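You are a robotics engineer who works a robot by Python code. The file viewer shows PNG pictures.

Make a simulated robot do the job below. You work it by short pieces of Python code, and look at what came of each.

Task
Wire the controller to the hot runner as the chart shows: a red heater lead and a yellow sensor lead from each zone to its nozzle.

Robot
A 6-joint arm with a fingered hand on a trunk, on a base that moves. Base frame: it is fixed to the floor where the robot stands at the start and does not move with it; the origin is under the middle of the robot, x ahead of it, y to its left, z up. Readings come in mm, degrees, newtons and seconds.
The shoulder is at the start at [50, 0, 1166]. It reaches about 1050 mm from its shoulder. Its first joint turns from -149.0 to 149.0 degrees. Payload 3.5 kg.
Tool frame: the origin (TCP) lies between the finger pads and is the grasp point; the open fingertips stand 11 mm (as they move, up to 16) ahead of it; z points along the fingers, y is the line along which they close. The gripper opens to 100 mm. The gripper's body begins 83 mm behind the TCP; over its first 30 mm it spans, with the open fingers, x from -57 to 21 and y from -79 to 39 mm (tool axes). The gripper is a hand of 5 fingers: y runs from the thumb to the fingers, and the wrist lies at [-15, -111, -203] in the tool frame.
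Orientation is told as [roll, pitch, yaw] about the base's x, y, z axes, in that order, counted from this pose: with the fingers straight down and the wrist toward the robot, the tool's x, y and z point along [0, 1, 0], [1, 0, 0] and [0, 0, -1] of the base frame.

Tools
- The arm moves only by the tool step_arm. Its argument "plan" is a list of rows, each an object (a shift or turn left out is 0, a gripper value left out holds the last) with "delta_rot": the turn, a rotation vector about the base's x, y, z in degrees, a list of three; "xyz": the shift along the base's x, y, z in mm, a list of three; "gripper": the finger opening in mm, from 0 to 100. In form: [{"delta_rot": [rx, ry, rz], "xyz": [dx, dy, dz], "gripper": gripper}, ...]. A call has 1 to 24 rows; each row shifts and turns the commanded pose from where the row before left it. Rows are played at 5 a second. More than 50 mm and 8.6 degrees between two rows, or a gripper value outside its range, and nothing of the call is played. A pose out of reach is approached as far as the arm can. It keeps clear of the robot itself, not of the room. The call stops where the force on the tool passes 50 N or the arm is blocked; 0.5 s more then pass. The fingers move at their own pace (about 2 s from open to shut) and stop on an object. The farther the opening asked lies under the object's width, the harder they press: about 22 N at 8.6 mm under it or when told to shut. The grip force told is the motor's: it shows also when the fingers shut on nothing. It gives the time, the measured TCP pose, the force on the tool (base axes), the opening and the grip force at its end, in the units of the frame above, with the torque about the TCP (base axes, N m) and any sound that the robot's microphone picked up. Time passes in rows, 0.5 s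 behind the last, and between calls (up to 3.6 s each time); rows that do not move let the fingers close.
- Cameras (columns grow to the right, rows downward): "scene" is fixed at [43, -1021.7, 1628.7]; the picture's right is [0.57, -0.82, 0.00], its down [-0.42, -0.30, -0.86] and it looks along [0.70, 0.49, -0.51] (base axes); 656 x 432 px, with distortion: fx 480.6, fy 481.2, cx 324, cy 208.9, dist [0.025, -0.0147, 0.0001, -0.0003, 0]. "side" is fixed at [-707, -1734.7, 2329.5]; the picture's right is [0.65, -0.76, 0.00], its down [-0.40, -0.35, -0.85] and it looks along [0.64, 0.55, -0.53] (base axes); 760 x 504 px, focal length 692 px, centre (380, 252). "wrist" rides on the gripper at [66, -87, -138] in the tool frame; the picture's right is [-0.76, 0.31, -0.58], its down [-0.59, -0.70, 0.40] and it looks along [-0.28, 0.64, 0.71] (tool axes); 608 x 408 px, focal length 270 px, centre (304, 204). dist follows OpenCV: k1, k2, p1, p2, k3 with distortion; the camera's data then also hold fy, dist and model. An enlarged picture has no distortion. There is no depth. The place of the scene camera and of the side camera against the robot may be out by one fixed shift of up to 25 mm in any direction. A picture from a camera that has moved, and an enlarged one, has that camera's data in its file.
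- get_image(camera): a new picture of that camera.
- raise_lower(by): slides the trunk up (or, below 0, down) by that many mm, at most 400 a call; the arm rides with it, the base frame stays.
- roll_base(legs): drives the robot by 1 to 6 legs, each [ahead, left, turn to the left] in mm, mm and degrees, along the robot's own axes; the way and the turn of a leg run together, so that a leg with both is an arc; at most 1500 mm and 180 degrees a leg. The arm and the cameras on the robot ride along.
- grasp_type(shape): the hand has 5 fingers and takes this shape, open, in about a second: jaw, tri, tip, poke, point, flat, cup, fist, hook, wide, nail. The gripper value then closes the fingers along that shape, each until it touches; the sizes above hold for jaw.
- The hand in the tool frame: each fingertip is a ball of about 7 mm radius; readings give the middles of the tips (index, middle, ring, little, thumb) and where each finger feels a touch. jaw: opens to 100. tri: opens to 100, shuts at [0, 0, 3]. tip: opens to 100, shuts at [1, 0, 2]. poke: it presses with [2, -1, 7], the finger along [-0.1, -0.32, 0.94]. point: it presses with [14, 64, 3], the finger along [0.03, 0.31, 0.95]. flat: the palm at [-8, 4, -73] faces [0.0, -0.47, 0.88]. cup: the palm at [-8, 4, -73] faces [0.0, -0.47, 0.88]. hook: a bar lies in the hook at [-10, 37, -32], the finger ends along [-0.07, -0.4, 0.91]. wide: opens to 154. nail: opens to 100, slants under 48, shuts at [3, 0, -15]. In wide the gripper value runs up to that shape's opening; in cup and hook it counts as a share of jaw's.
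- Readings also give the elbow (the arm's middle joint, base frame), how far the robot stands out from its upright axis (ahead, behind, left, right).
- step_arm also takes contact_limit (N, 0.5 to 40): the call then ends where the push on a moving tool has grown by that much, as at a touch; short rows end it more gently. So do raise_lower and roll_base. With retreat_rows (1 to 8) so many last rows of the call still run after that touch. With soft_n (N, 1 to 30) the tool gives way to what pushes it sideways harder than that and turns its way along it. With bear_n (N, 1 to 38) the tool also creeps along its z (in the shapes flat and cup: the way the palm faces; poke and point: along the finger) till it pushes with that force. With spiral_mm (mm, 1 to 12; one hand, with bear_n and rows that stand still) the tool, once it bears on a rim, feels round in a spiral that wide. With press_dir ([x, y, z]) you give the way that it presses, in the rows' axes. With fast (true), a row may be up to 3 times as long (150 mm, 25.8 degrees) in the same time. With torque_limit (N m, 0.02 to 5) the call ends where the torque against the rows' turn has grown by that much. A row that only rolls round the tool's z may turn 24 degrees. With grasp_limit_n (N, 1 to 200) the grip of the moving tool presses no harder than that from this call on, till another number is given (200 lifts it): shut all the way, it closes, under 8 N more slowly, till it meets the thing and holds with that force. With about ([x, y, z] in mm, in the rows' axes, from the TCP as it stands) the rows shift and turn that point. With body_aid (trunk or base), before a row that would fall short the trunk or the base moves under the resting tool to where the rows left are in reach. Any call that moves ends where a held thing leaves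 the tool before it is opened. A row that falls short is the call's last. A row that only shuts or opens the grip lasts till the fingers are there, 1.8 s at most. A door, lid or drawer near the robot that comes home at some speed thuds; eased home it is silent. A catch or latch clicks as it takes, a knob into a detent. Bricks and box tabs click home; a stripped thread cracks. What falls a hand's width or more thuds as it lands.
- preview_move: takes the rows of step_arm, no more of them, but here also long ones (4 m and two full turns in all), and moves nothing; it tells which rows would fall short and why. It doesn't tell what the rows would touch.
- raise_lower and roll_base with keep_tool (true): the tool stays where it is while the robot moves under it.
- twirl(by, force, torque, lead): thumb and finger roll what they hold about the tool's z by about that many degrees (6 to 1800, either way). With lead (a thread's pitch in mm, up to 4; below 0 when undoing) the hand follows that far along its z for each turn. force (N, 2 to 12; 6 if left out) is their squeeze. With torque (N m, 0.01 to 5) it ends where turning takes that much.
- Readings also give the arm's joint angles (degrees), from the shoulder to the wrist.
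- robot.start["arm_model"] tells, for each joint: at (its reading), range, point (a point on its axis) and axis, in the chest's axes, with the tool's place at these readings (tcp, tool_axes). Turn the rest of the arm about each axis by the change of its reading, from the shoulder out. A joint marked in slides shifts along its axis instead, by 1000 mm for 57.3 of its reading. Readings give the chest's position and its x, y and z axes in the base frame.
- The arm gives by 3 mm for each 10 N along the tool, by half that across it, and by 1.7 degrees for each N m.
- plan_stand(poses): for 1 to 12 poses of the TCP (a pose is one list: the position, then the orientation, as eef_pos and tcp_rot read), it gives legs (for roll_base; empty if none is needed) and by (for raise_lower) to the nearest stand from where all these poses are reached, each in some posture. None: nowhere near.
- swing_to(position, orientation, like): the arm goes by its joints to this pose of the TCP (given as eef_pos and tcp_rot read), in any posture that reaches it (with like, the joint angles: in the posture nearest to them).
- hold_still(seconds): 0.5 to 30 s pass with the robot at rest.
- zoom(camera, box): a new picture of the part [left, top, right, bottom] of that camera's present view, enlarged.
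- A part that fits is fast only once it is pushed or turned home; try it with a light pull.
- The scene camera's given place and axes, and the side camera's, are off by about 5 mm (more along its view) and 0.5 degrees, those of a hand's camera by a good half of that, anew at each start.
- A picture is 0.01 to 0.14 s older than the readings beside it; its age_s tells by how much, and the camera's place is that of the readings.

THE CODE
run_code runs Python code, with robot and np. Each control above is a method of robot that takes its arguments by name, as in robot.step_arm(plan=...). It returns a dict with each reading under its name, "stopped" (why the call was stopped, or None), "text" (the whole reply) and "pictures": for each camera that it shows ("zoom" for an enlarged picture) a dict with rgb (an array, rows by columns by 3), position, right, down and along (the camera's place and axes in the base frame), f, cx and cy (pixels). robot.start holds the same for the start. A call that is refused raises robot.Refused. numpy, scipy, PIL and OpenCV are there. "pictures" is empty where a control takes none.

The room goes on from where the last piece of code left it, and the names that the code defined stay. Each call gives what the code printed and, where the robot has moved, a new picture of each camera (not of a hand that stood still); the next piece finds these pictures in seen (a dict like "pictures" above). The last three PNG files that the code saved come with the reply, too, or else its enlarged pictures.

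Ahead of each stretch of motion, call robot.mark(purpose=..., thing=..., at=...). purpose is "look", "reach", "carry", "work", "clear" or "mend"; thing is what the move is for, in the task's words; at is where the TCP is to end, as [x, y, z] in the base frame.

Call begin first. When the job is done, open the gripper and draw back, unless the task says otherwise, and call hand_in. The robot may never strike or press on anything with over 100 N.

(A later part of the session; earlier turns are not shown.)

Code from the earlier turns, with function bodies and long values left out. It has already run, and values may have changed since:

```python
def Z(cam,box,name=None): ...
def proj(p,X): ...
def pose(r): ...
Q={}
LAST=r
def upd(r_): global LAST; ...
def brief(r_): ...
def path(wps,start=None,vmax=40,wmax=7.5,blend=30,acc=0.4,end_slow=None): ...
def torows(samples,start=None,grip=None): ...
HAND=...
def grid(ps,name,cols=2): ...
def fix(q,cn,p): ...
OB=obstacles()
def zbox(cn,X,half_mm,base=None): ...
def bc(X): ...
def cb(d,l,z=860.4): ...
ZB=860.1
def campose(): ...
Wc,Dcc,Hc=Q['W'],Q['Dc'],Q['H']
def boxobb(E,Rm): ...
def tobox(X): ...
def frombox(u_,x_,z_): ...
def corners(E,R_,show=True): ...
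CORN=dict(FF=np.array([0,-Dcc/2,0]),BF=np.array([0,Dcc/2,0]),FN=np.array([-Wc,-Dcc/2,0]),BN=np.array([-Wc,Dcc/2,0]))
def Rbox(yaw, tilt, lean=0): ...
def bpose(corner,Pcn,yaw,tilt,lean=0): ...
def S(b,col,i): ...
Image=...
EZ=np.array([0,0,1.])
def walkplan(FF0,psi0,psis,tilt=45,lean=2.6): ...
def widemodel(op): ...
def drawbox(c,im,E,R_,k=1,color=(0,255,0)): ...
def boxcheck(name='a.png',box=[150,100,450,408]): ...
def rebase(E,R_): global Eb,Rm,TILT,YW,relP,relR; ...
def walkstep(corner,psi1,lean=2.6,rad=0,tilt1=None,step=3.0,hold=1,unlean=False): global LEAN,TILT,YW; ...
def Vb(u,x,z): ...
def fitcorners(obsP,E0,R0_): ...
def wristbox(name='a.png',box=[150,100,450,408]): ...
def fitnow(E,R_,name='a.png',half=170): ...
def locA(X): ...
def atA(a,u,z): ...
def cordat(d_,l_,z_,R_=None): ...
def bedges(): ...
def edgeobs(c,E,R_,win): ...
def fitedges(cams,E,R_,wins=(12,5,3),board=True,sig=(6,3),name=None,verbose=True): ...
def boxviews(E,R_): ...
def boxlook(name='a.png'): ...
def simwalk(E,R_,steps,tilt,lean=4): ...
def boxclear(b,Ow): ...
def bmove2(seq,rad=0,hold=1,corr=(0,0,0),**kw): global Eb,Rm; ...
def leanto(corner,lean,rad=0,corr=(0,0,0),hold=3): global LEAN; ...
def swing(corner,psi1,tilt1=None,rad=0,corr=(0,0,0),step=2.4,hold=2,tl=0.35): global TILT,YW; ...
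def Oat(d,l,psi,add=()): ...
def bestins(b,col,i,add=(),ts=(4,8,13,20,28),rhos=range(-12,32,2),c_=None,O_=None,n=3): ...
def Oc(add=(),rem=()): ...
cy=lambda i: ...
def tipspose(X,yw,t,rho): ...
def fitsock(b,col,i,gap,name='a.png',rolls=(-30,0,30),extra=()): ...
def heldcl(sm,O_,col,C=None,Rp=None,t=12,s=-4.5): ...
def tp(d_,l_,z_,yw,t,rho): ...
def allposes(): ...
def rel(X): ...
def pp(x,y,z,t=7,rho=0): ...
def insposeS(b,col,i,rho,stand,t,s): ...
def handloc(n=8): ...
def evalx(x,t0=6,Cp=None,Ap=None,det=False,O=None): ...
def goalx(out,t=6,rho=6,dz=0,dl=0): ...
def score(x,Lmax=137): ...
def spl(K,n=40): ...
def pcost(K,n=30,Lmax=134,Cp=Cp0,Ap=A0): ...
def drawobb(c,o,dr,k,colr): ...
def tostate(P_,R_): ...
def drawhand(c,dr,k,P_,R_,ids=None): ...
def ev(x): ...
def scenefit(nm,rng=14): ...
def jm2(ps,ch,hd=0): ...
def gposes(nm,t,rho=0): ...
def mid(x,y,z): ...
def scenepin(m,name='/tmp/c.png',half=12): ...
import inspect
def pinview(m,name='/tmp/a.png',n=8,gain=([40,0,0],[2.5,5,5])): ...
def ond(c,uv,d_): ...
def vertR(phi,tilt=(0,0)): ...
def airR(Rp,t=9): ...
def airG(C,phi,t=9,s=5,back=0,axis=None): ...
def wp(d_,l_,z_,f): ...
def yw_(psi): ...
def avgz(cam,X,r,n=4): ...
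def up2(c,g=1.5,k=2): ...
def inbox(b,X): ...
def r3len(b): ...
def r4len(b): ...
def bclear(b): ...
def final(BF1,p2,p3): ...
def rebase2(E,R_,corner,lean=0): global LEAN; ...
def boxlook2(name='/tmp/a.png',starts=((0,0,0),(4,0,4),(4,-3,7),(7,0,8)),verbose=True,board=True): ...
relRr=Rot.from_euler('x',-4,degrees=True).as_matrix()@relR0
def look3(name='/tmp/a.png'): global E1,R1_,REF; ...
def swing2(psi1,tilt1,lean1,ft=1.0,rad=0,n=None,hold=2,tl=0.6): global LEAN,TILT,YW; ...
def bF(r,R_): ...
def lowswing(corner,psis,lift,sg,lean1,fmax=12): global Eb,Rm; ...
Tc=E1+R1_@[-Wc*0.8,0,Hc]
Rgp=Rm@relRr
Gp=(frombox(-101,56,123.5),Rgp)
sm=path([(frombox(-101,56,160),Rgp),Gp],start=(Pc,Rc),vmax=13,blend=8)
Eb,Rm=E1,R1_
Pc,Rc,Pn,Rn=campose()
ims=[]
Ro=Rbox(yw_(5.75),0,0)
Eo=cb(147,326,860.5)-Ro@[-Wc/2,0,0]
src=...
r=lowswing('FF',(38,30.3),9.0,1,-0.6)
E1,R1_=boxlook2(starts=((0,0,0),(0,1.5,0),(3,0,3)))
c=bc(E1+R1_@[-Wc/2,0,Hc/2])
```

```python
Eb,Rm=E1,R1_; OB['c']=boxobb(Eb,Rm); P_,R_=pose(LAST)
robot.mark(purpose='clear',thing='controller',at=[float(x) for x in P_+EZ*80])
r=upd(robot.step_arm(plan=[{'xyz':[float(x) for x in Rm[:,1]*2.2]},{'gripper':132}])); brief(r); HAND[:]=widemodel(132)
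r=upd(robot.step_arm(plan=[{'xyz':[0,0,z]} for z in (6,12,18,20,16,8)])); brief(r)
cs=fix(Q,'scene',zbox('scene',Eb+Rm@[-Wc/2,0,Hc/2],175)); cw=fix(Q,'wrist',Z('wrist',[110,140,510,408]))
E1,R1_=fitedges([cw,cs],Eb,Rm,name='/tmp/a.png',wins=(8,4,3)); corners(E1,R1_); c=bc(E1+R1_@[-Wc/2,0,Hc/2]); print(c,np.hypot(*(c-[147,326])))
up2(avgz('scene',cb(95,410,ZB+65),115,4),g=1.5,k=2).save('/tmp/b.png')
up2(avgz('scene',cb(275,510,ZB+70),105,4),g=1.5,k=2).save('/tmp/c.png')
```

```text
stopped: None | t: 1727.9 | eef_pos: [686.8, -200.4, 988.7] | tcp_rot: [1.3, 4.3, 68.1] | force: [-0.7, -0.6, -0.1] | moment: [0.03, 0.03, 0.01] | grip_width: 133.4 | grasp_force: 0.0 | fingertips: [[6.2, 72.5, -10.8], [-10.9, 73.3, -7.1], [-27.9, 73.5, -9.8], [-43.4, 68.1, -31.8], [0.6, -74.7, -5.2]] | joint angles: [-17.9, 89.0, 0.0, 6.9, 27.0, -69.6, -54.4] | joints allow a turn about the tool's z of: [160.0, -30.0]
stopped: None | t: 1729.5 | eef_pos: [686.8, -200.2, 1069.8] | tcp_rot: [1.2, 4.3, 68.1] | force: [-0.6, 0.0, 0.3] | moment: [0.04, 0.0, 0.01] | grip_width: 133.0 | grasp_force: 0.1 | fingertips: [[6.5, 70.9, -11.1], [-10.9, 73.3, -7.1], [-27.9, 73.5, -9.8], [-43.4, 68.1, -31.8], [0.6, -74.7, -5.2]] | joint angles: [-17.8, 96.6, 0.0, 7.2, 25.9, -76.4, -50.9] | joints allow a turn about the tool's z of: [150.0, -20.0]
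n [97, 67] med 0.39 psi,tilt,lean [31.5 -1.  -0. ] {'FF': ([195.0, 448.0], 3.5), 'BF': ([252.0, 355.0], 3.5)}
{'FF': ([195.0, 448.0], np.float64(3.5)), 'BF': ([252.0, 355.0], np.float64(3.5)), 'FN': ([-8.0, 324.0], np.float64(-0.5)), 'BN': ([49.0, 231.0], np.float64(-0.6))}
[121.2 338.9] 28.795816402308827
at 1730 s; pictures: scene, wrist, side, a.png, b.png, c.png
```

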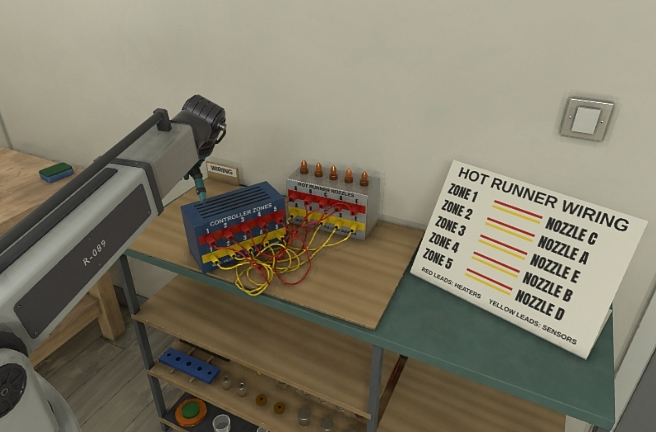

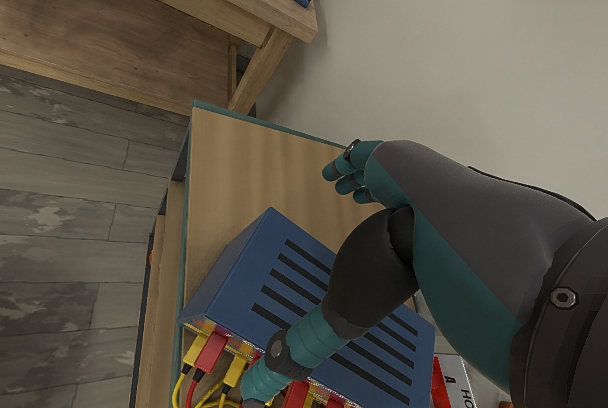

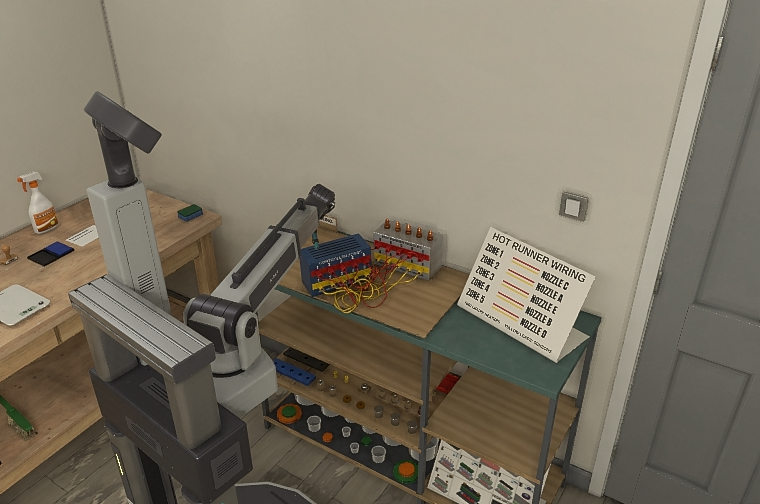

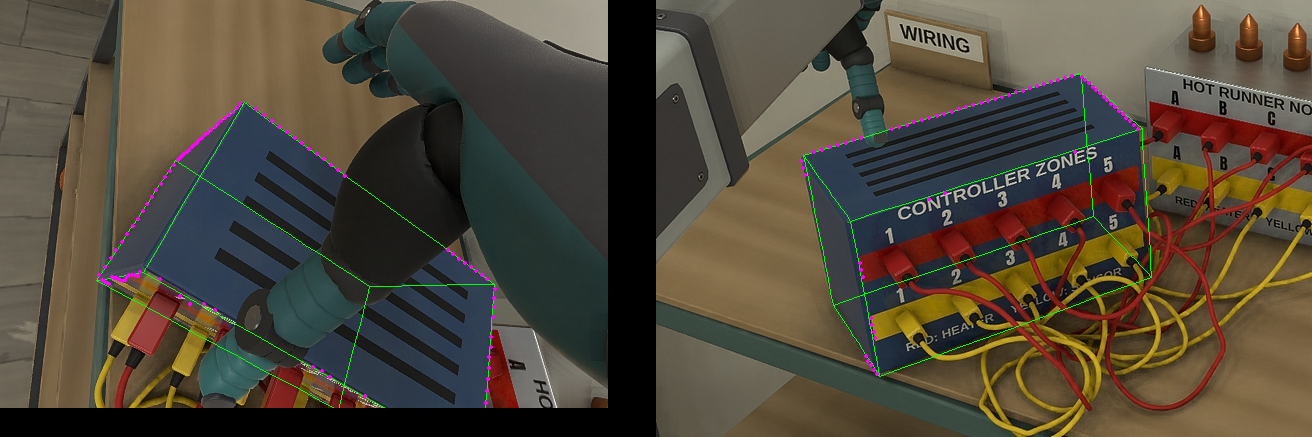

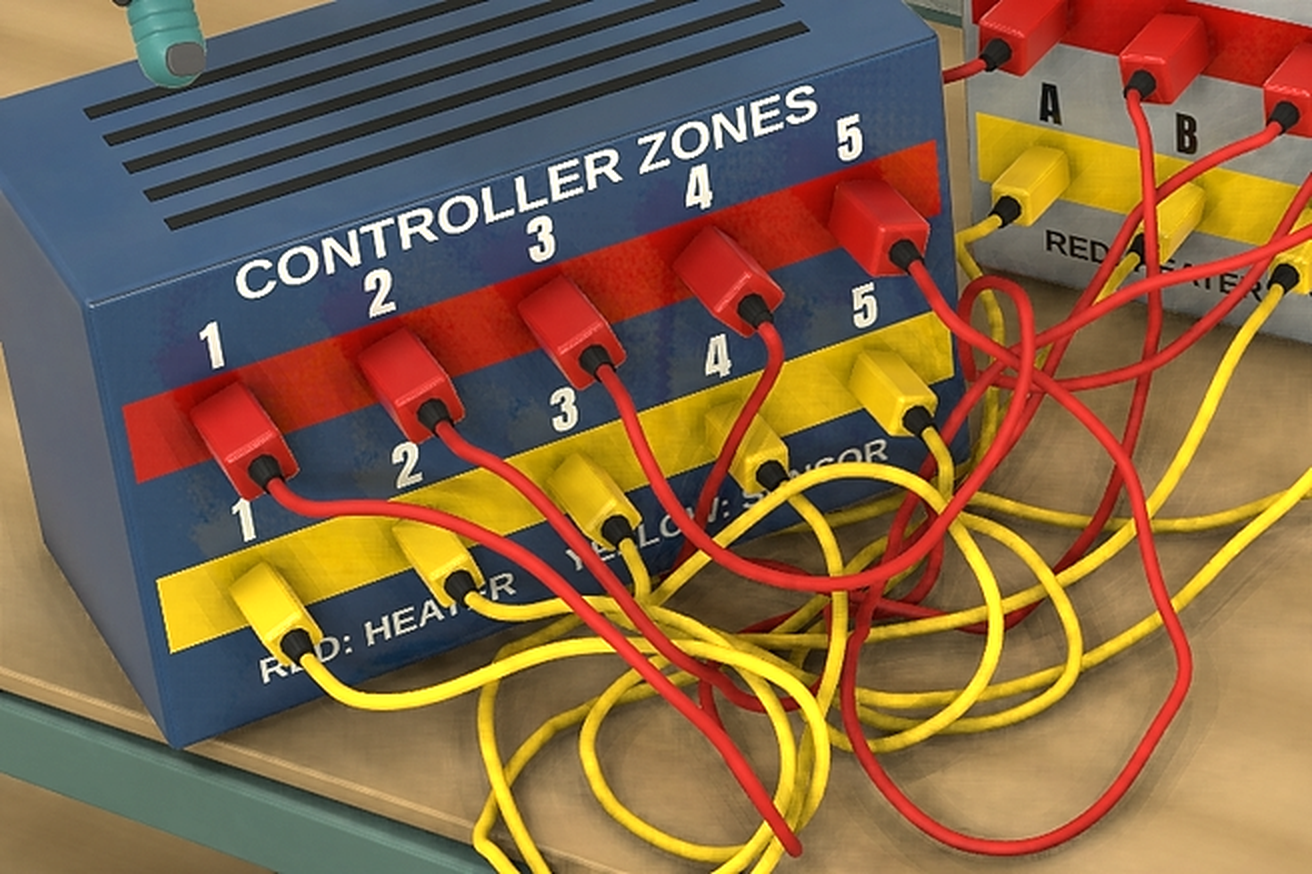

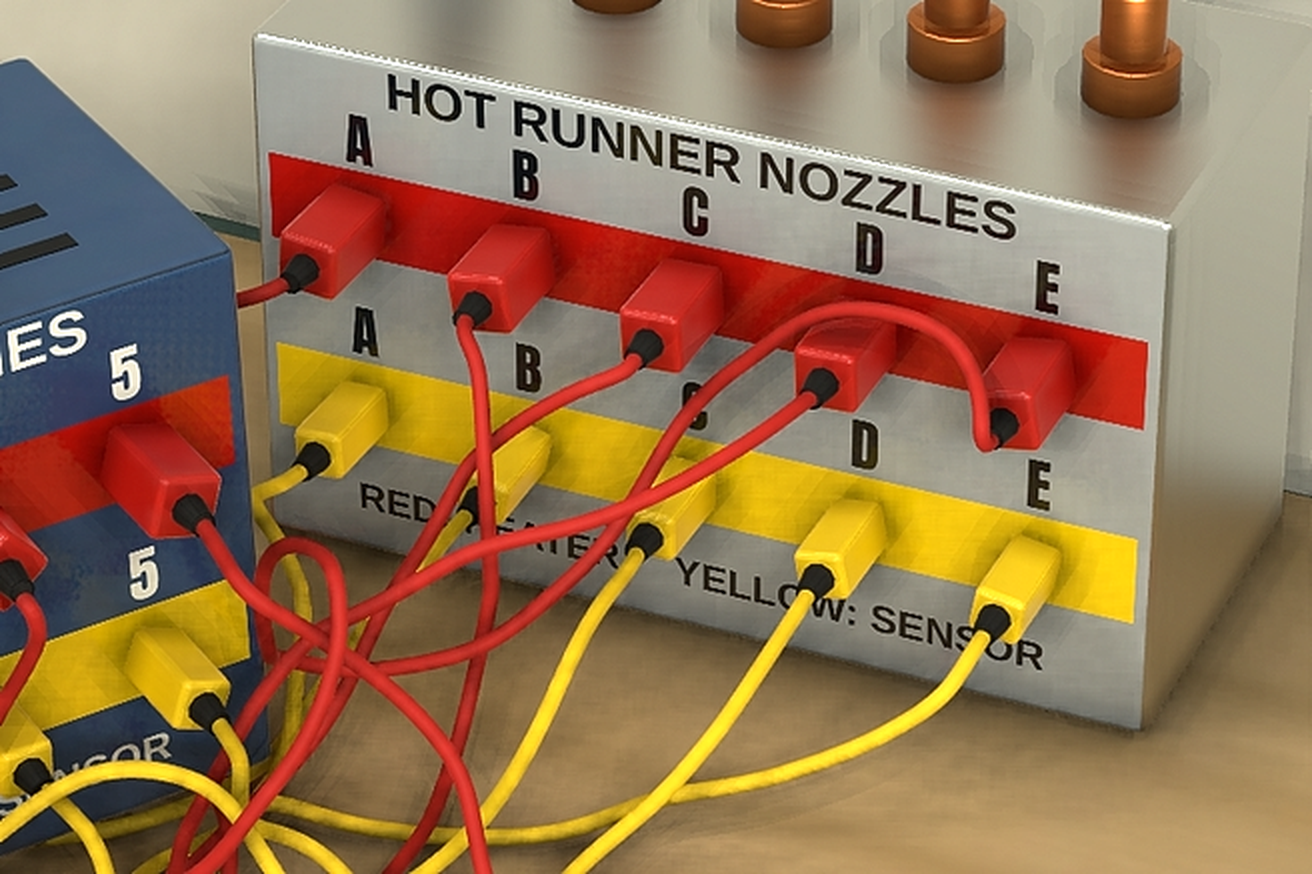

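```python
r=robot.get_image(camera='scene')
p=r['pictures']['scene']
from PIL import Image
Image.fromarray(p['rgb']).resize((1312,864),Image.LANCZOS).save('fin_scene.png')
r2=robot.get_image(camera='side')
p2=r2['pictures']['side']
Image.fromarray(p2['rgb']).resize((1520,1008),Image.LANCZOS).save('fin_side.png')
print(pose(LAST))
```

```text
(array([ 686.8, -200.2, 1069.8]), array([[-0.9,  0.4, -0. ],
       [ 0.4,  0.9, -0.1],
       [ 0. , -0.1, -1. ]]))
at 1730 s; pictures: fin_scene.png, fin_side.png
```

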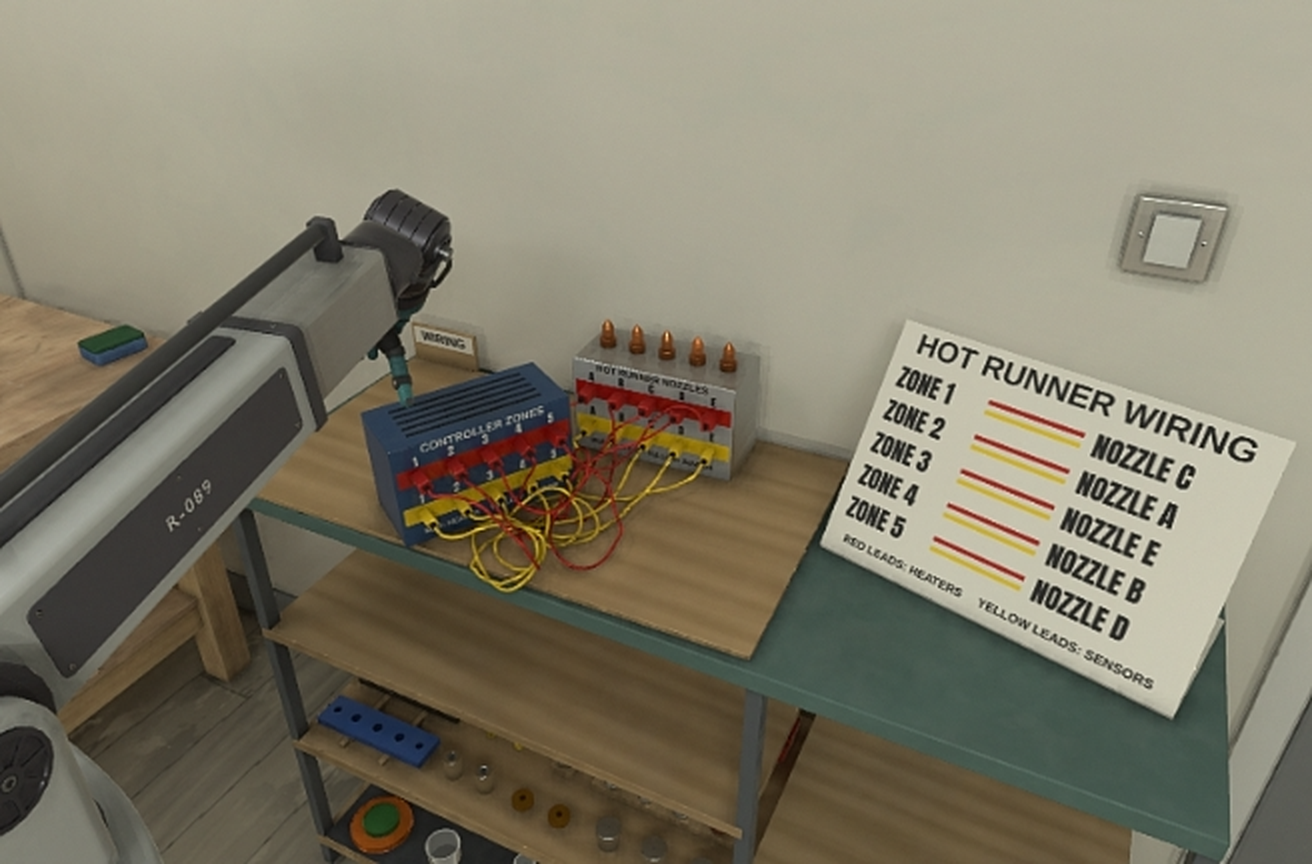

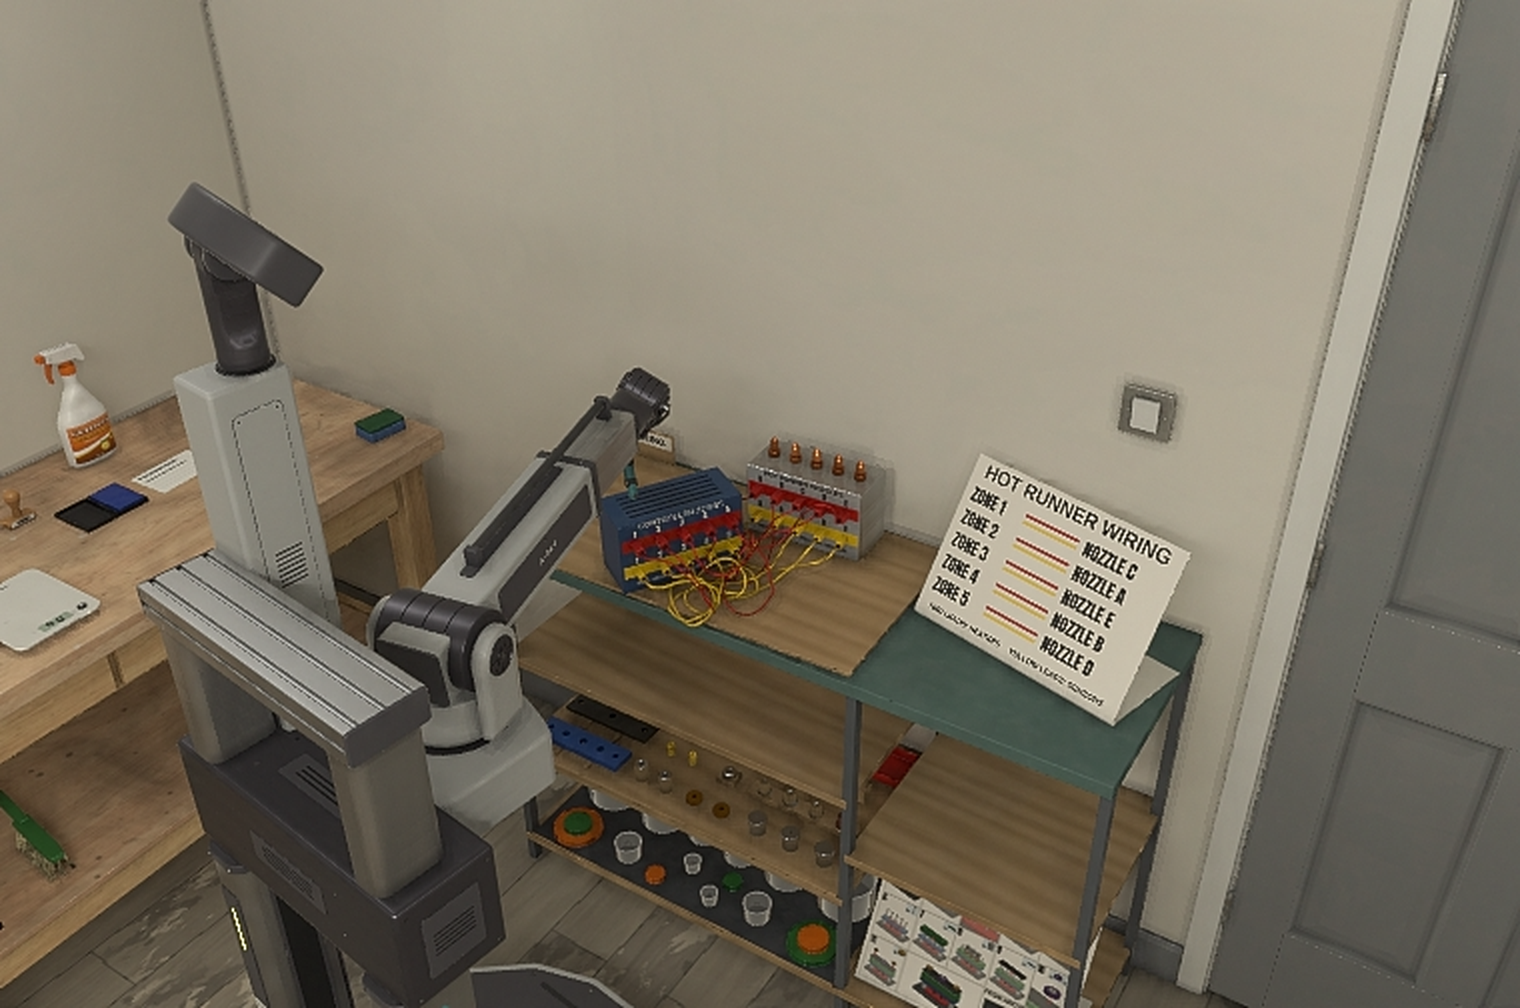

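```python
def avgbox(cam,box,n=6):
    acc=None
    for i in range(n):
        q=robot.zoom(camera=cam,box=box)['pictures']['zoom']
        a=q['rgb'].astype(float)
        acc=a if acc is None else acc+a
    q=dict(q); q['rgb']=(acc/n).clip(0,255).astype(np.uint8)
    return q
qa=avgbox('scene',[188,205,298,278])
qb=avgbox('scene',[278,178,378,245])
def big(q,name,k=2,g=0.8):
    a=(255*(q['rgb']/255.)**g).astype(np.uint8)
    im=Image.fromarray(a); im=im.resize((im.width*k,im.height*k),Image.LANCZOS); im.save(name)
big(qa,'fa.png'); big(qb,'fb.png')
s0=robot.start['pictures']['scene']['rgb']
A=np.concatenate([s0[140:340,110:440],p['rgb'][140:340,110:440]],0)
Image.fromarray(A).resize((990,1200),Image.LANCZOS).save('fc.png')
```

```text
at 1730 s; pictures: fa.png, fb.png, fc.png
```

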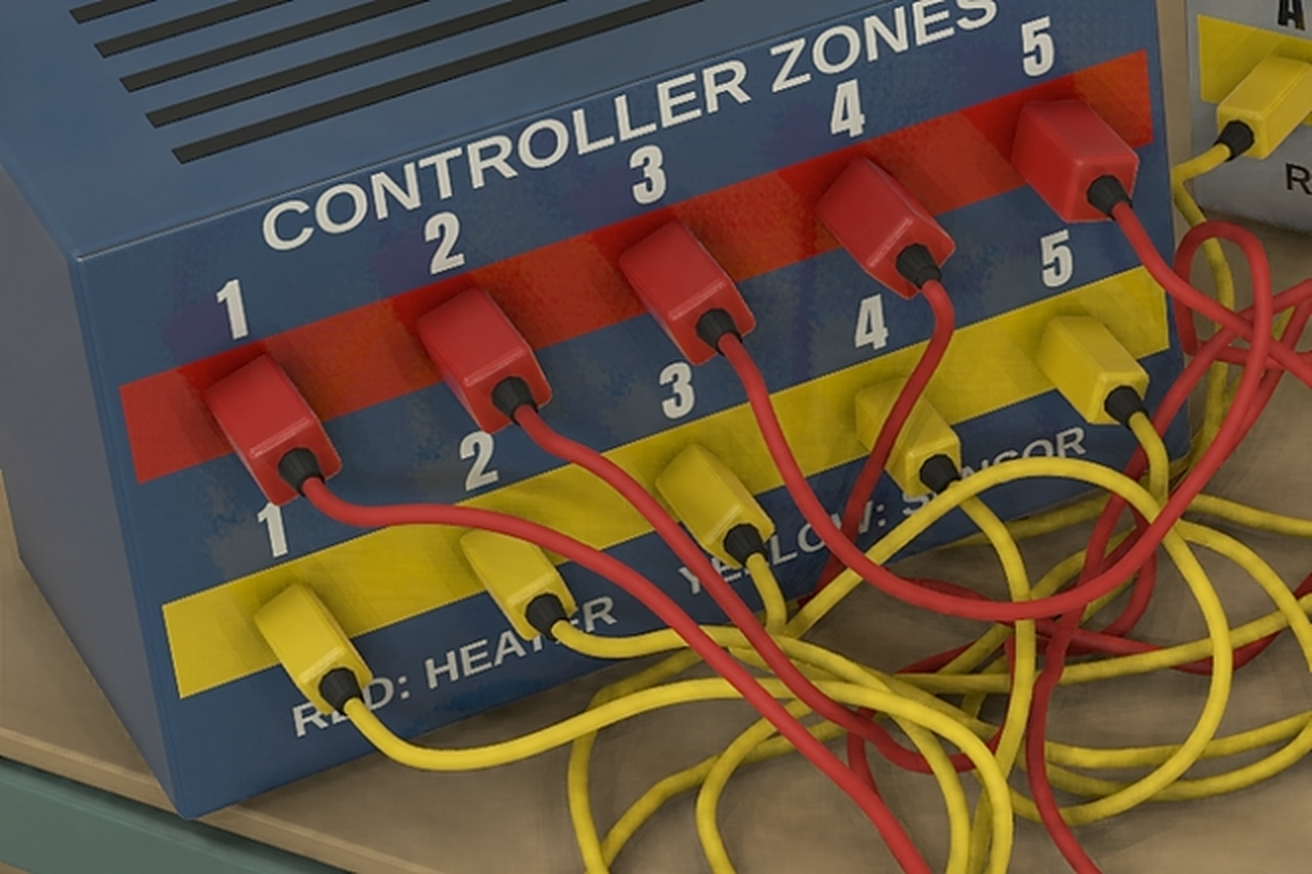

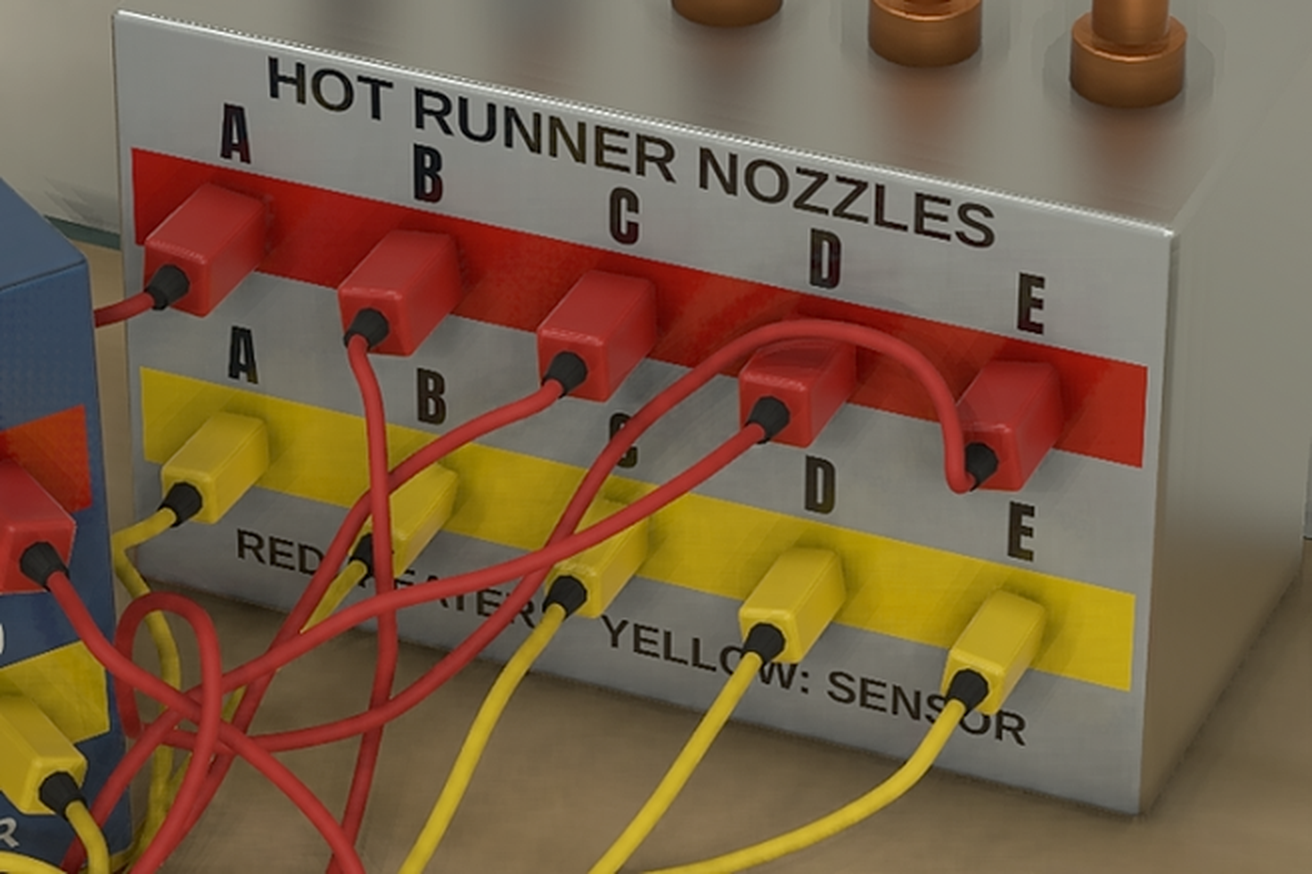

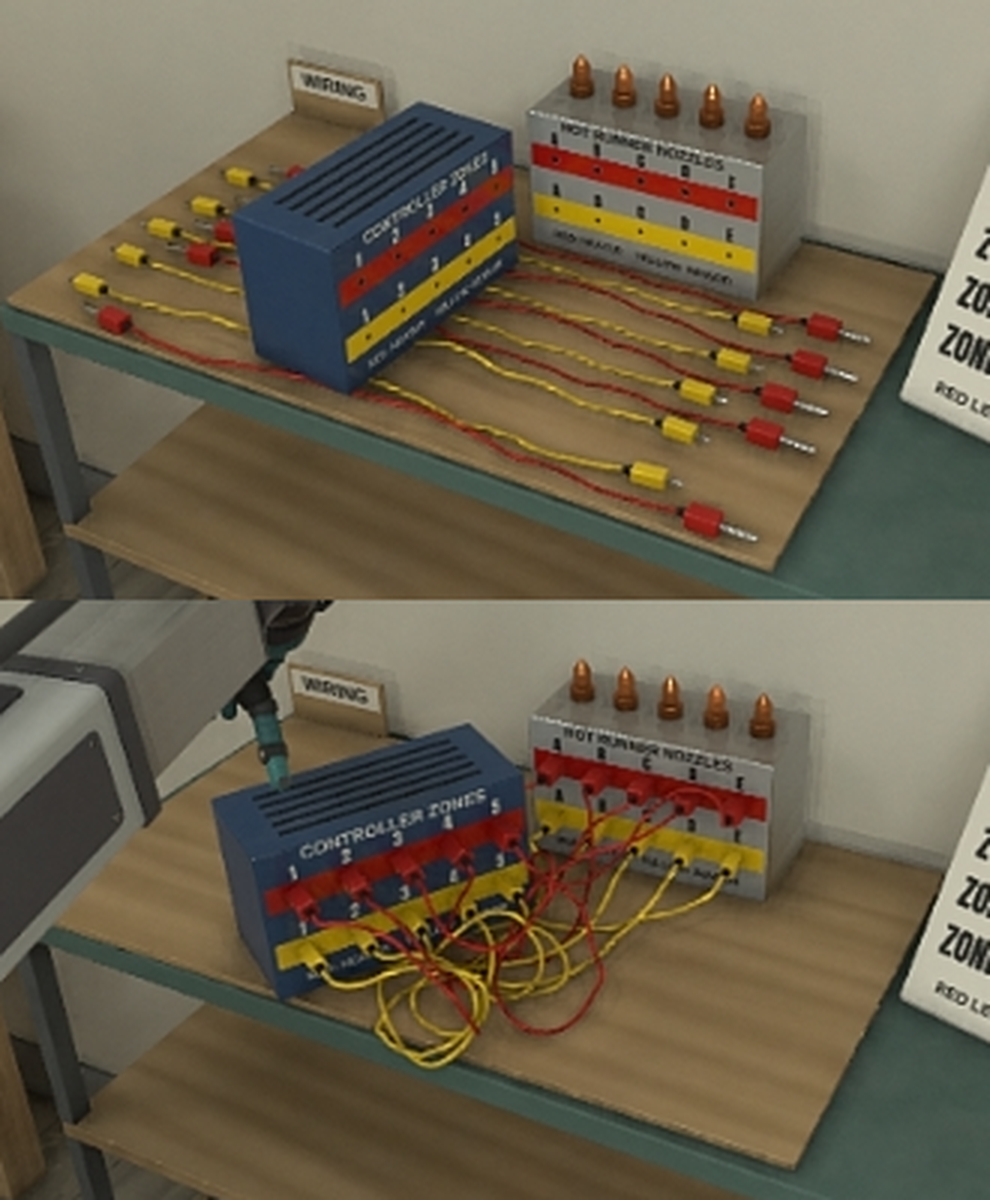

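```python
import cv2
from scipy.optimize import least_squares
np.set_printoptions(precision=2,suppress=True)
def boots(q,seeds,r=17):
    a=q['rgb'].astype(float)
    out=[]
    for s in seeds:
        c=np.array(s)/2.
        for it in range(4):
            x0,y0=int(c[0]-r),int(c[1]-r)
            sub=a[y0:y0+2*r+1,x0:x0+2*r+1]
            m=(sub.max(2)<62)&((sub.max(2)-sub.min(2))<22)
            n,lab,st,cen=cv2.connectedComponentsWithStats(m.astype(np.uint8))
            k=1+np.argmax(st[1:,4])
            c=cen[k]+[x0,y0]
        out.append((c[0],c[1],st[k,4]))
    return np.array(out)
def ray(q,uv):
    d=np.array(q['along'])+np.array(q['right'])*(uv[0]-q['cx'])/q['f']+np.array(q['down'])*(uv[1]-q['cy'])/q['f']
    return d/np.linalg.norm(d)
def pj(q,X):
    d=np.array(X)-np.array(q['position'])
    z=d@np.array(q['along'])
    return np.array([q['cx']+q['f']*(d@np.array(q['right']))/z,q['cy']+q['f']*(d@np.array(q['down']))/z])
cr=boots(qa,[(298,470),(512,398),(716,330),(917,266),(1106,195)])
cy_=boots(qa,[(340,688),(545,612),(743,542),(937,472),(1122,404)])
hr=boots(qb,[(168,287),(367,328),(565,371),(768,416),(980,463)])
hy=boots(qb,[(183,502),(366,553),(567,595),(765,642),(968,688)])
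for nm,B,q,z in (('c red',cr,qa,99),('c yel',cy_,qa,44),('h red',hr,qb,None),('h yel',hy,qb,None)):
    if z is None: zz=S('h','r' if 'red' in nm else 'y',2)[2] if False else None
    print(nm); print(B)
try:
    print(S('h','red',2),S('h','yellow',2))
except Exception as e:
    print('ERR',e)
    try: print(S('h','r',2),S('h','y',2))
    except Exception as e: print('ERR',e)
print(frombox(0,0,99),frombox(0,0,44),frombox(45,0,99),frombox(0,10,99))
```

```text
c red
[[150.57 235.36 317.  ]
 [261.97 197.71 380.  ]
 [364.87 163.12 373.  ]
 [470.83 132.96 670.  ]
 [563.62  96.19 497.  ]]
c yel
[[169.58 343.9  271.  ]
 [281.77 300.17 552.  ]
 [373.71 276.98 428.  ]
 [468.79 236.21 239.  ]
 [560.55 209.8  632.  ]]
h red
[[ 83.25 143.14 302.  ]
 [183.88 163.11 230.  ]
 [283.25 185.19 241.  ]
 [384.44 207.91 245.  ]
 [489.6  230.32 215.  ]]
h yel
[[ 84.01 249.57 432.  ]
 [181.75 278.74 130.  ]
 [282.54 296.71 252.  ]
 [379.1  323.89 334.  ]
 [481.25 345.14 290.  ]]
ERR 'zred'
[ 979.4  -379.34  959.32] [ 979.4  -379.34  904.36]
[ 758.91 -286.94  960.28] [ 759.47 -287.51  905.29] [ 800.56 -303.98  960.88] [ 762.7  -277.69  960.22]
at 1730 s; pictures: none, as the robot has not moved
```

```python
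def boots(q,seeds,r=13,th=62):
    a=q['rgb'].astype(float)
    out=[];M=np.zeros(a.shape[:2],bool)
    for s in seeds:
        c=np.array(s)/2.
        x0,y0=int(c[0]-r),int(c[1]-r)
        sub=a[y0:y0+2*r+1,x0:x0+2*r+1]
        m=(sub.max(2)<th)&((sub.max(2)-sub.min(2))<14)&((sub[...,2]-sub[...,0])<1.5)
        m=cv2.morphologyEx(m.astype(np.uint8),cv2.MORPH_OPEN,np.ones((2,2),np.uint8))
        n,lab,st,cen=cv2.connectedComponentsWithStats(m)
        k=1+np.argmax(st[1:,4])
        c=cen[k]+[x0,y0]
        M[y0:y0+2*r+1,x0:x0+2*r+1]|=(lab==k)
        out.append((c[0],c[1],st[k,4]))
    return np.array(out),M
cr,M1=boots(qa,[(298,470),(512,398),(716,330),(917,266),(1106,195)])
cy_,M2=boots(qa,[(340,688),(545,612),(743,542),(937,472),(1122,404)])
hr,M3=boots(qb,[(168,287),(367,328),(565,371),(768,416),(980,463)])
hy,M4=boots(qb,[(183,502),(366,553),(567,595),(765,642),(968,688)])
a=qa['rgb'].copy(); a[M1|M2]=[0,255,0]; Image.fromarray(a).resize((1312,874)).save('m1.png')
a=qb['rgb'].copy(); a[M3|M4]=[0,255,0]; Image.fromarray(a).resize((1312,874)).save('m2.png')
nC=frombox(0,0,99)-frombox(0,1,99)
def standoff(q,B,Ss,n):
    res=[]
    for b,s in zip(B,Ss):
        d=ray(q,b[:2]); o=np.array(q['position'])
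        A=np.stack([n,-d],1); t=np.linalg.lstsq(A,o-s,rcond=None)[0]
        e=(s+t[0]*n)-(o+t[1]*d)
        res.append((t[0],np.linalg.norm(e)*np.sign(e@np.cross(n,d))))
    return np.array(res).T
print('c red',cr[:,2],standoff(qa,cr,[frombox((i-2)*45,0,99) for i in range(5)],nC),sep='\n')
print('c yel',cy_[:,2],standoff(qa,cy_,[frombox((i-2)*45,0,44) for i in range(5)],nC),sep='\n')
u=S('h','r',4)-S('h','r',0); u/=np.linalg.norm(u); nH=np.cross(u,[0,0,1]); nH*=-np.sign(nH[0])
print('h red',hr[:,2],standoff(qb,hr,[S('h','r',i) for i in range(5)],nH),sep='\n')
print('h yel',hy[:,2],standoff(qb,hy,[S('h','y',i) for i in range(5)],nH),sep='\n')
```

```text
c red
[240. 212. 184. 258. 198.]
[[1.23 1.86 2.12 5.53 4.1 ]
 [4.67 3.52 2.7  1.8  0.15]]
c yel
[233. 211. 212. 200. 198.]
[[ 3.7   3.61  4.38  5.35  5.28]
 [ 4.24  3.26  2.43  1.1  -0.07]]
h red
[270. 189. 210. 209. 186.]
[[28.48 24.47 23.65 22.64 20.87]
 [15.36 14.3  14.13 13.79 13.05]]
h yel
[268.  88. 216. 216. 205.]
[[25.69 27.68 23.69 23.12 21.35]
 [16.29 14.94 14.46 14.05 13.56]]
at 1730 s; pictures: m1.png, m2.png
```

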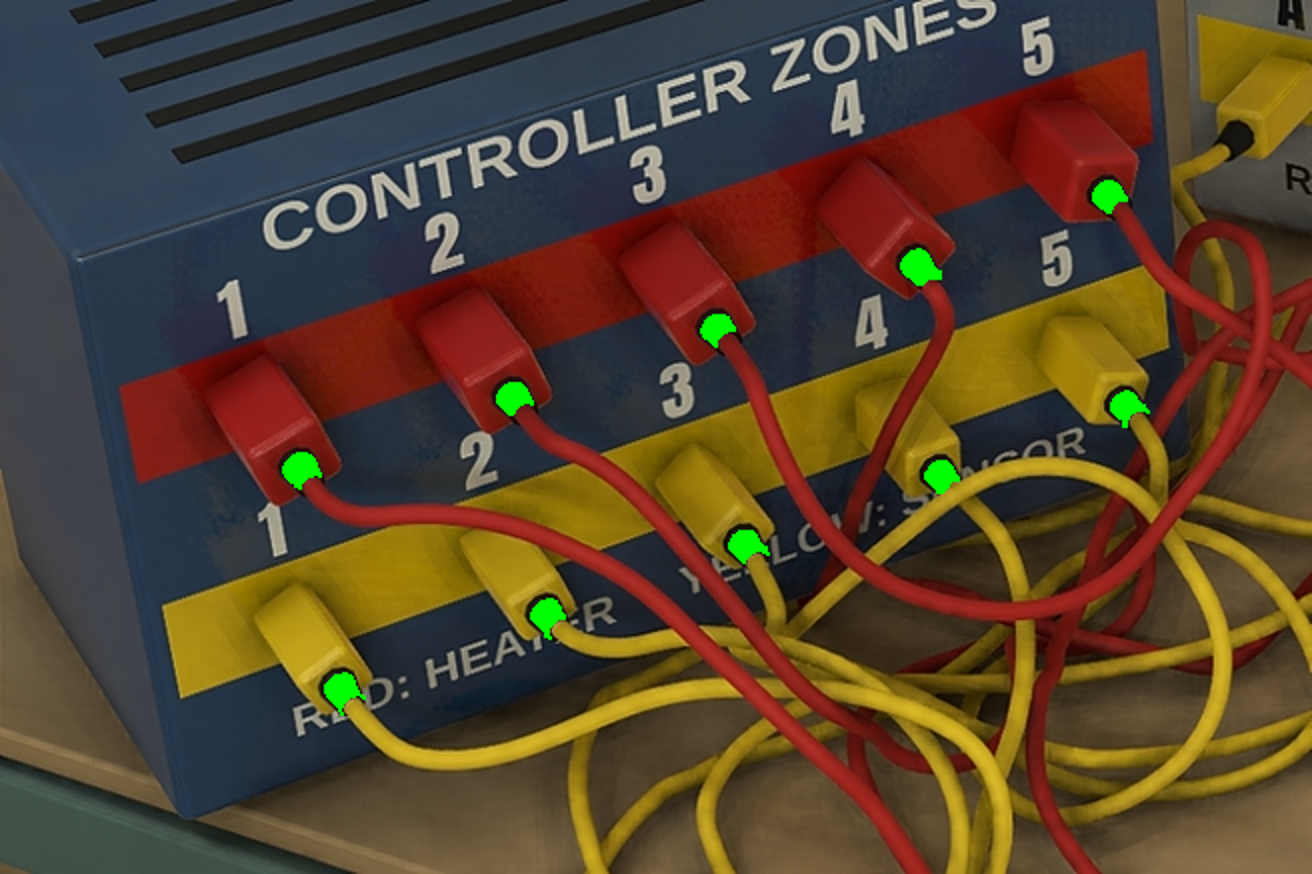

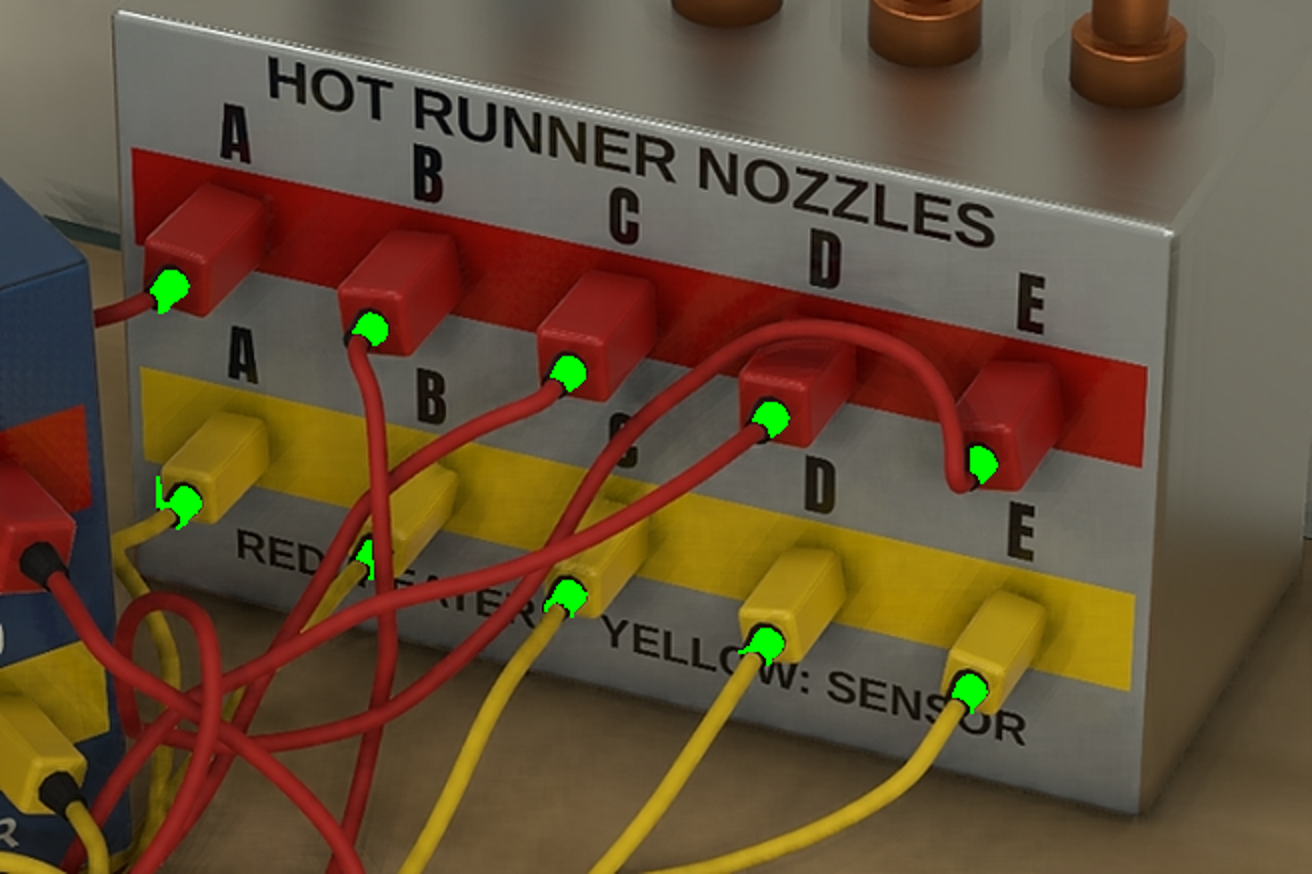

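```python
def crop(q,c,r,k=6,g=0.7):
    a=q['rgb'][int(c[1]-r):int(c[1]+r),int(c[0]-r):int(c[0]+r)]
    a=(255*(a/255.)**g).astype(np.uint8)
    return np.array(Image.fromarray(a).resize((2*r*k,2*r*k),Image.BICUBIC))
row1=np.concatenate([crop(qb,c,46,5) for c in [(102,125),(199,146),(298,167)]],1)
row2=np.concatenate([crop(qa,c,46,5) for c in [(343,143),(443,113),(538,81)]],1)
Image.fromarray(np.concatenate([row1,row2],0)).save('m1.png')
w=robot.get_image(camera='wrist')['pictures']['wrist']
Image.fromarray(w['rgb']).resize((1216,816),Image.LANCZOS).save('m2.png')
```

```text
at 1730 s; pictures: m1.png, m2.png
```

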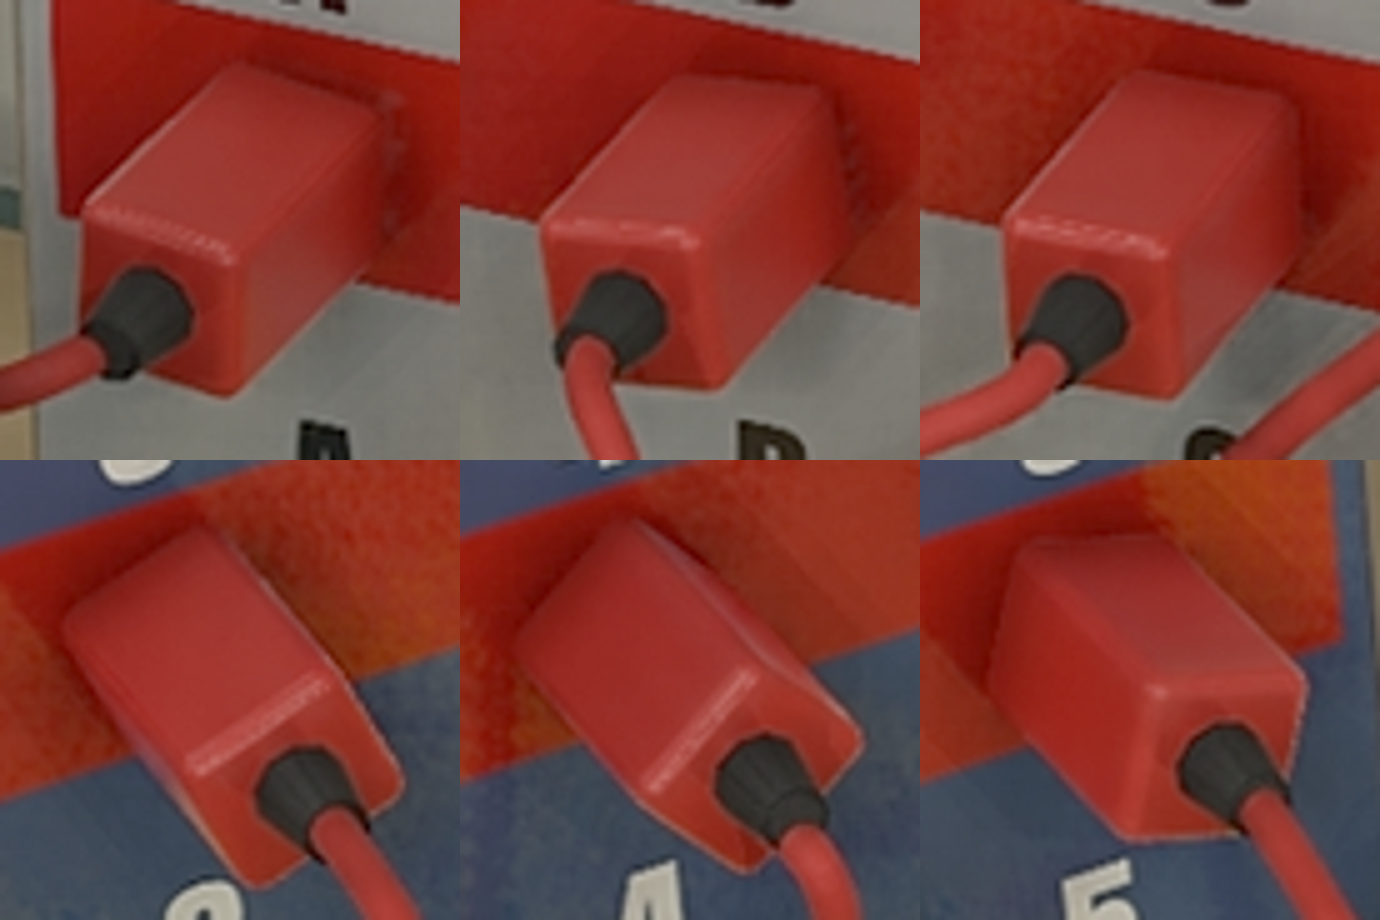

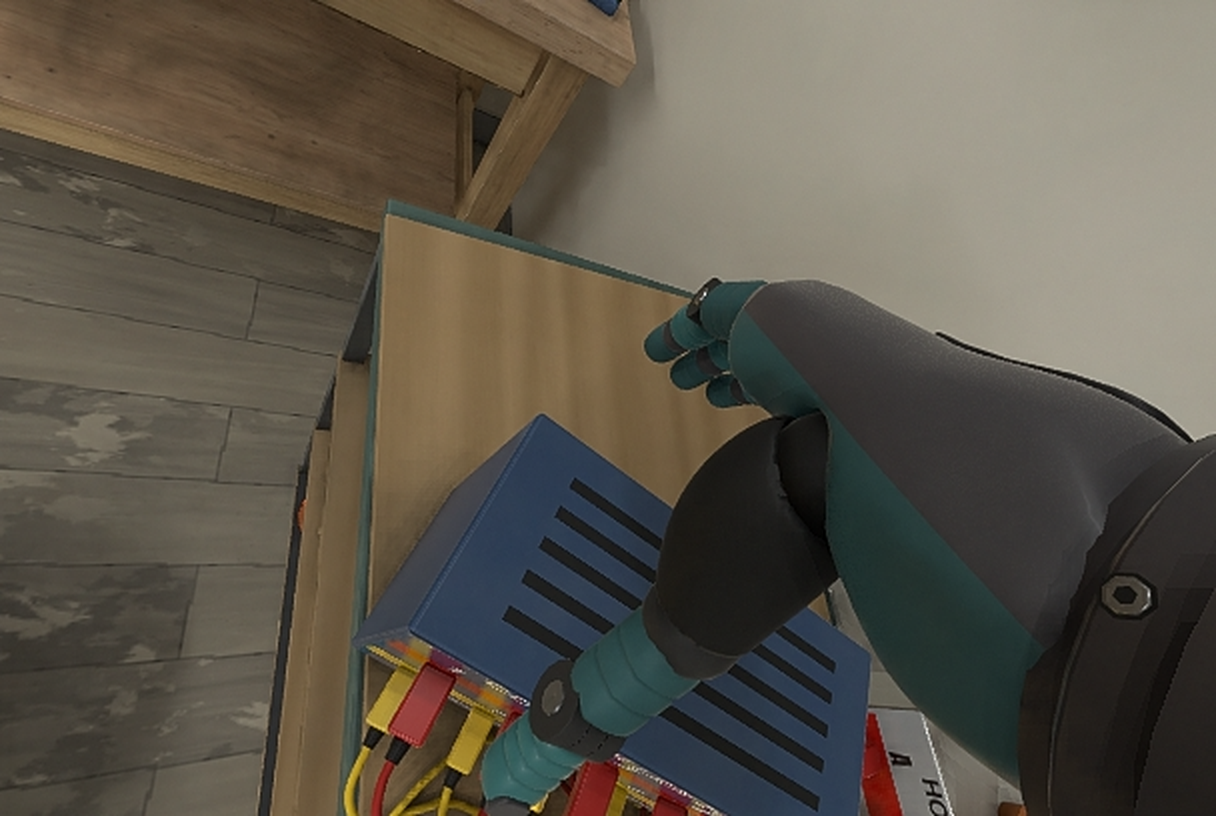

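```python
qw=avgbox('wrist',[270,340,372,408],3)
big(qw,'m1.png',2,0.7)
c0=fix(Q,'wrist',w)
print('cam',c0['position'])
for d in ([0,0,100],[-60,0,80],[-40,-40,110],[0,-50,120],[-60,-60,120]):
    c=dict(c0); c['position']=c0['position']+np.array(d)
    print(d,[proj(c,frombox((i-2)*45,0,99)).round().tolist() for i in (0,3,4)],[proj(c,S('h','r',i)).round().tolist() for i in (0,1)])
print({k:LAST[k] for k in LAST if k not in ('text','pictures')})
```

```text
cam [ 597.35 -251.8  1217.24]
[0, 0, 100] [[195.0, 334.0], [288.0, 383.0], [315.0, 397.0]] [[377.0, 369.0], [383.0, 402.0]]
[-60, 0, 80] [[251.0, 337.0], [335.0, 383.0], [359.0, 397.0]] [[412.0, 370.0], [420.0, 402.0]]
[-40, -40, 110] [[231.0, 302.0], [310.0, 348.0], [334.0, 361.0]] [[387.0, 341.0], [393.0, 370.0]]
[0, -50, 120] [[200.0, 291.0], [283.0, 339.0], [308.0, 353.0]] [[366.0, 334.0], [371.0, 363.0]]
[-60, -60, 120] [[245.0, 289.0], [318.0, 333.0], [340.0, 346.0]] [[389.0, 329.0], [395.0, 356.0]]
{'stopped': None, 't': 1729.5, 'eef_pos': [686.8, -200.2, 1069.8], 'tcp_rot': [1.2, 4.3, 68.1], 'force': [-0.6, 0.0, 0.3], 'moment': [0.04, 0.0, 0.01], 'grip_width': 133.0, 'grasp_force': 0.1, 'shape': 'wide', 'fingertips': [[6.5, 70.9, -11.1], [-10.9, 73.3, -7.1], [-27.9, 73.5, -9.8], [-43.4, 68.1, -31.8], [0.6, -74.7, -5.2]], 'joint angles': [-17.8, 96.6, 0.0, 7.2, 25.9, -76.4, -50.9], 'elbow': [574.4, -329.6, 1269.7], "joints allow a turn about the tool's z of": [150.0, -20.0], 'trunk travel left (down, up)': [-705.0, 5.0], 'robot x, y, heading': [50.0, -488.0, 0.9], 'stands out': [717.0, 347.0, 360.0, 319.0], 'chest position': [47.5, -486.7, 1209.9], 'chest axes': [[0.9999, 0.011, 0.0006], [-0.011, 0.9999, -0.0011], [-0.0006, 0.0011, 1.0]]}
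at 1730 s; pictures: m1.png
```

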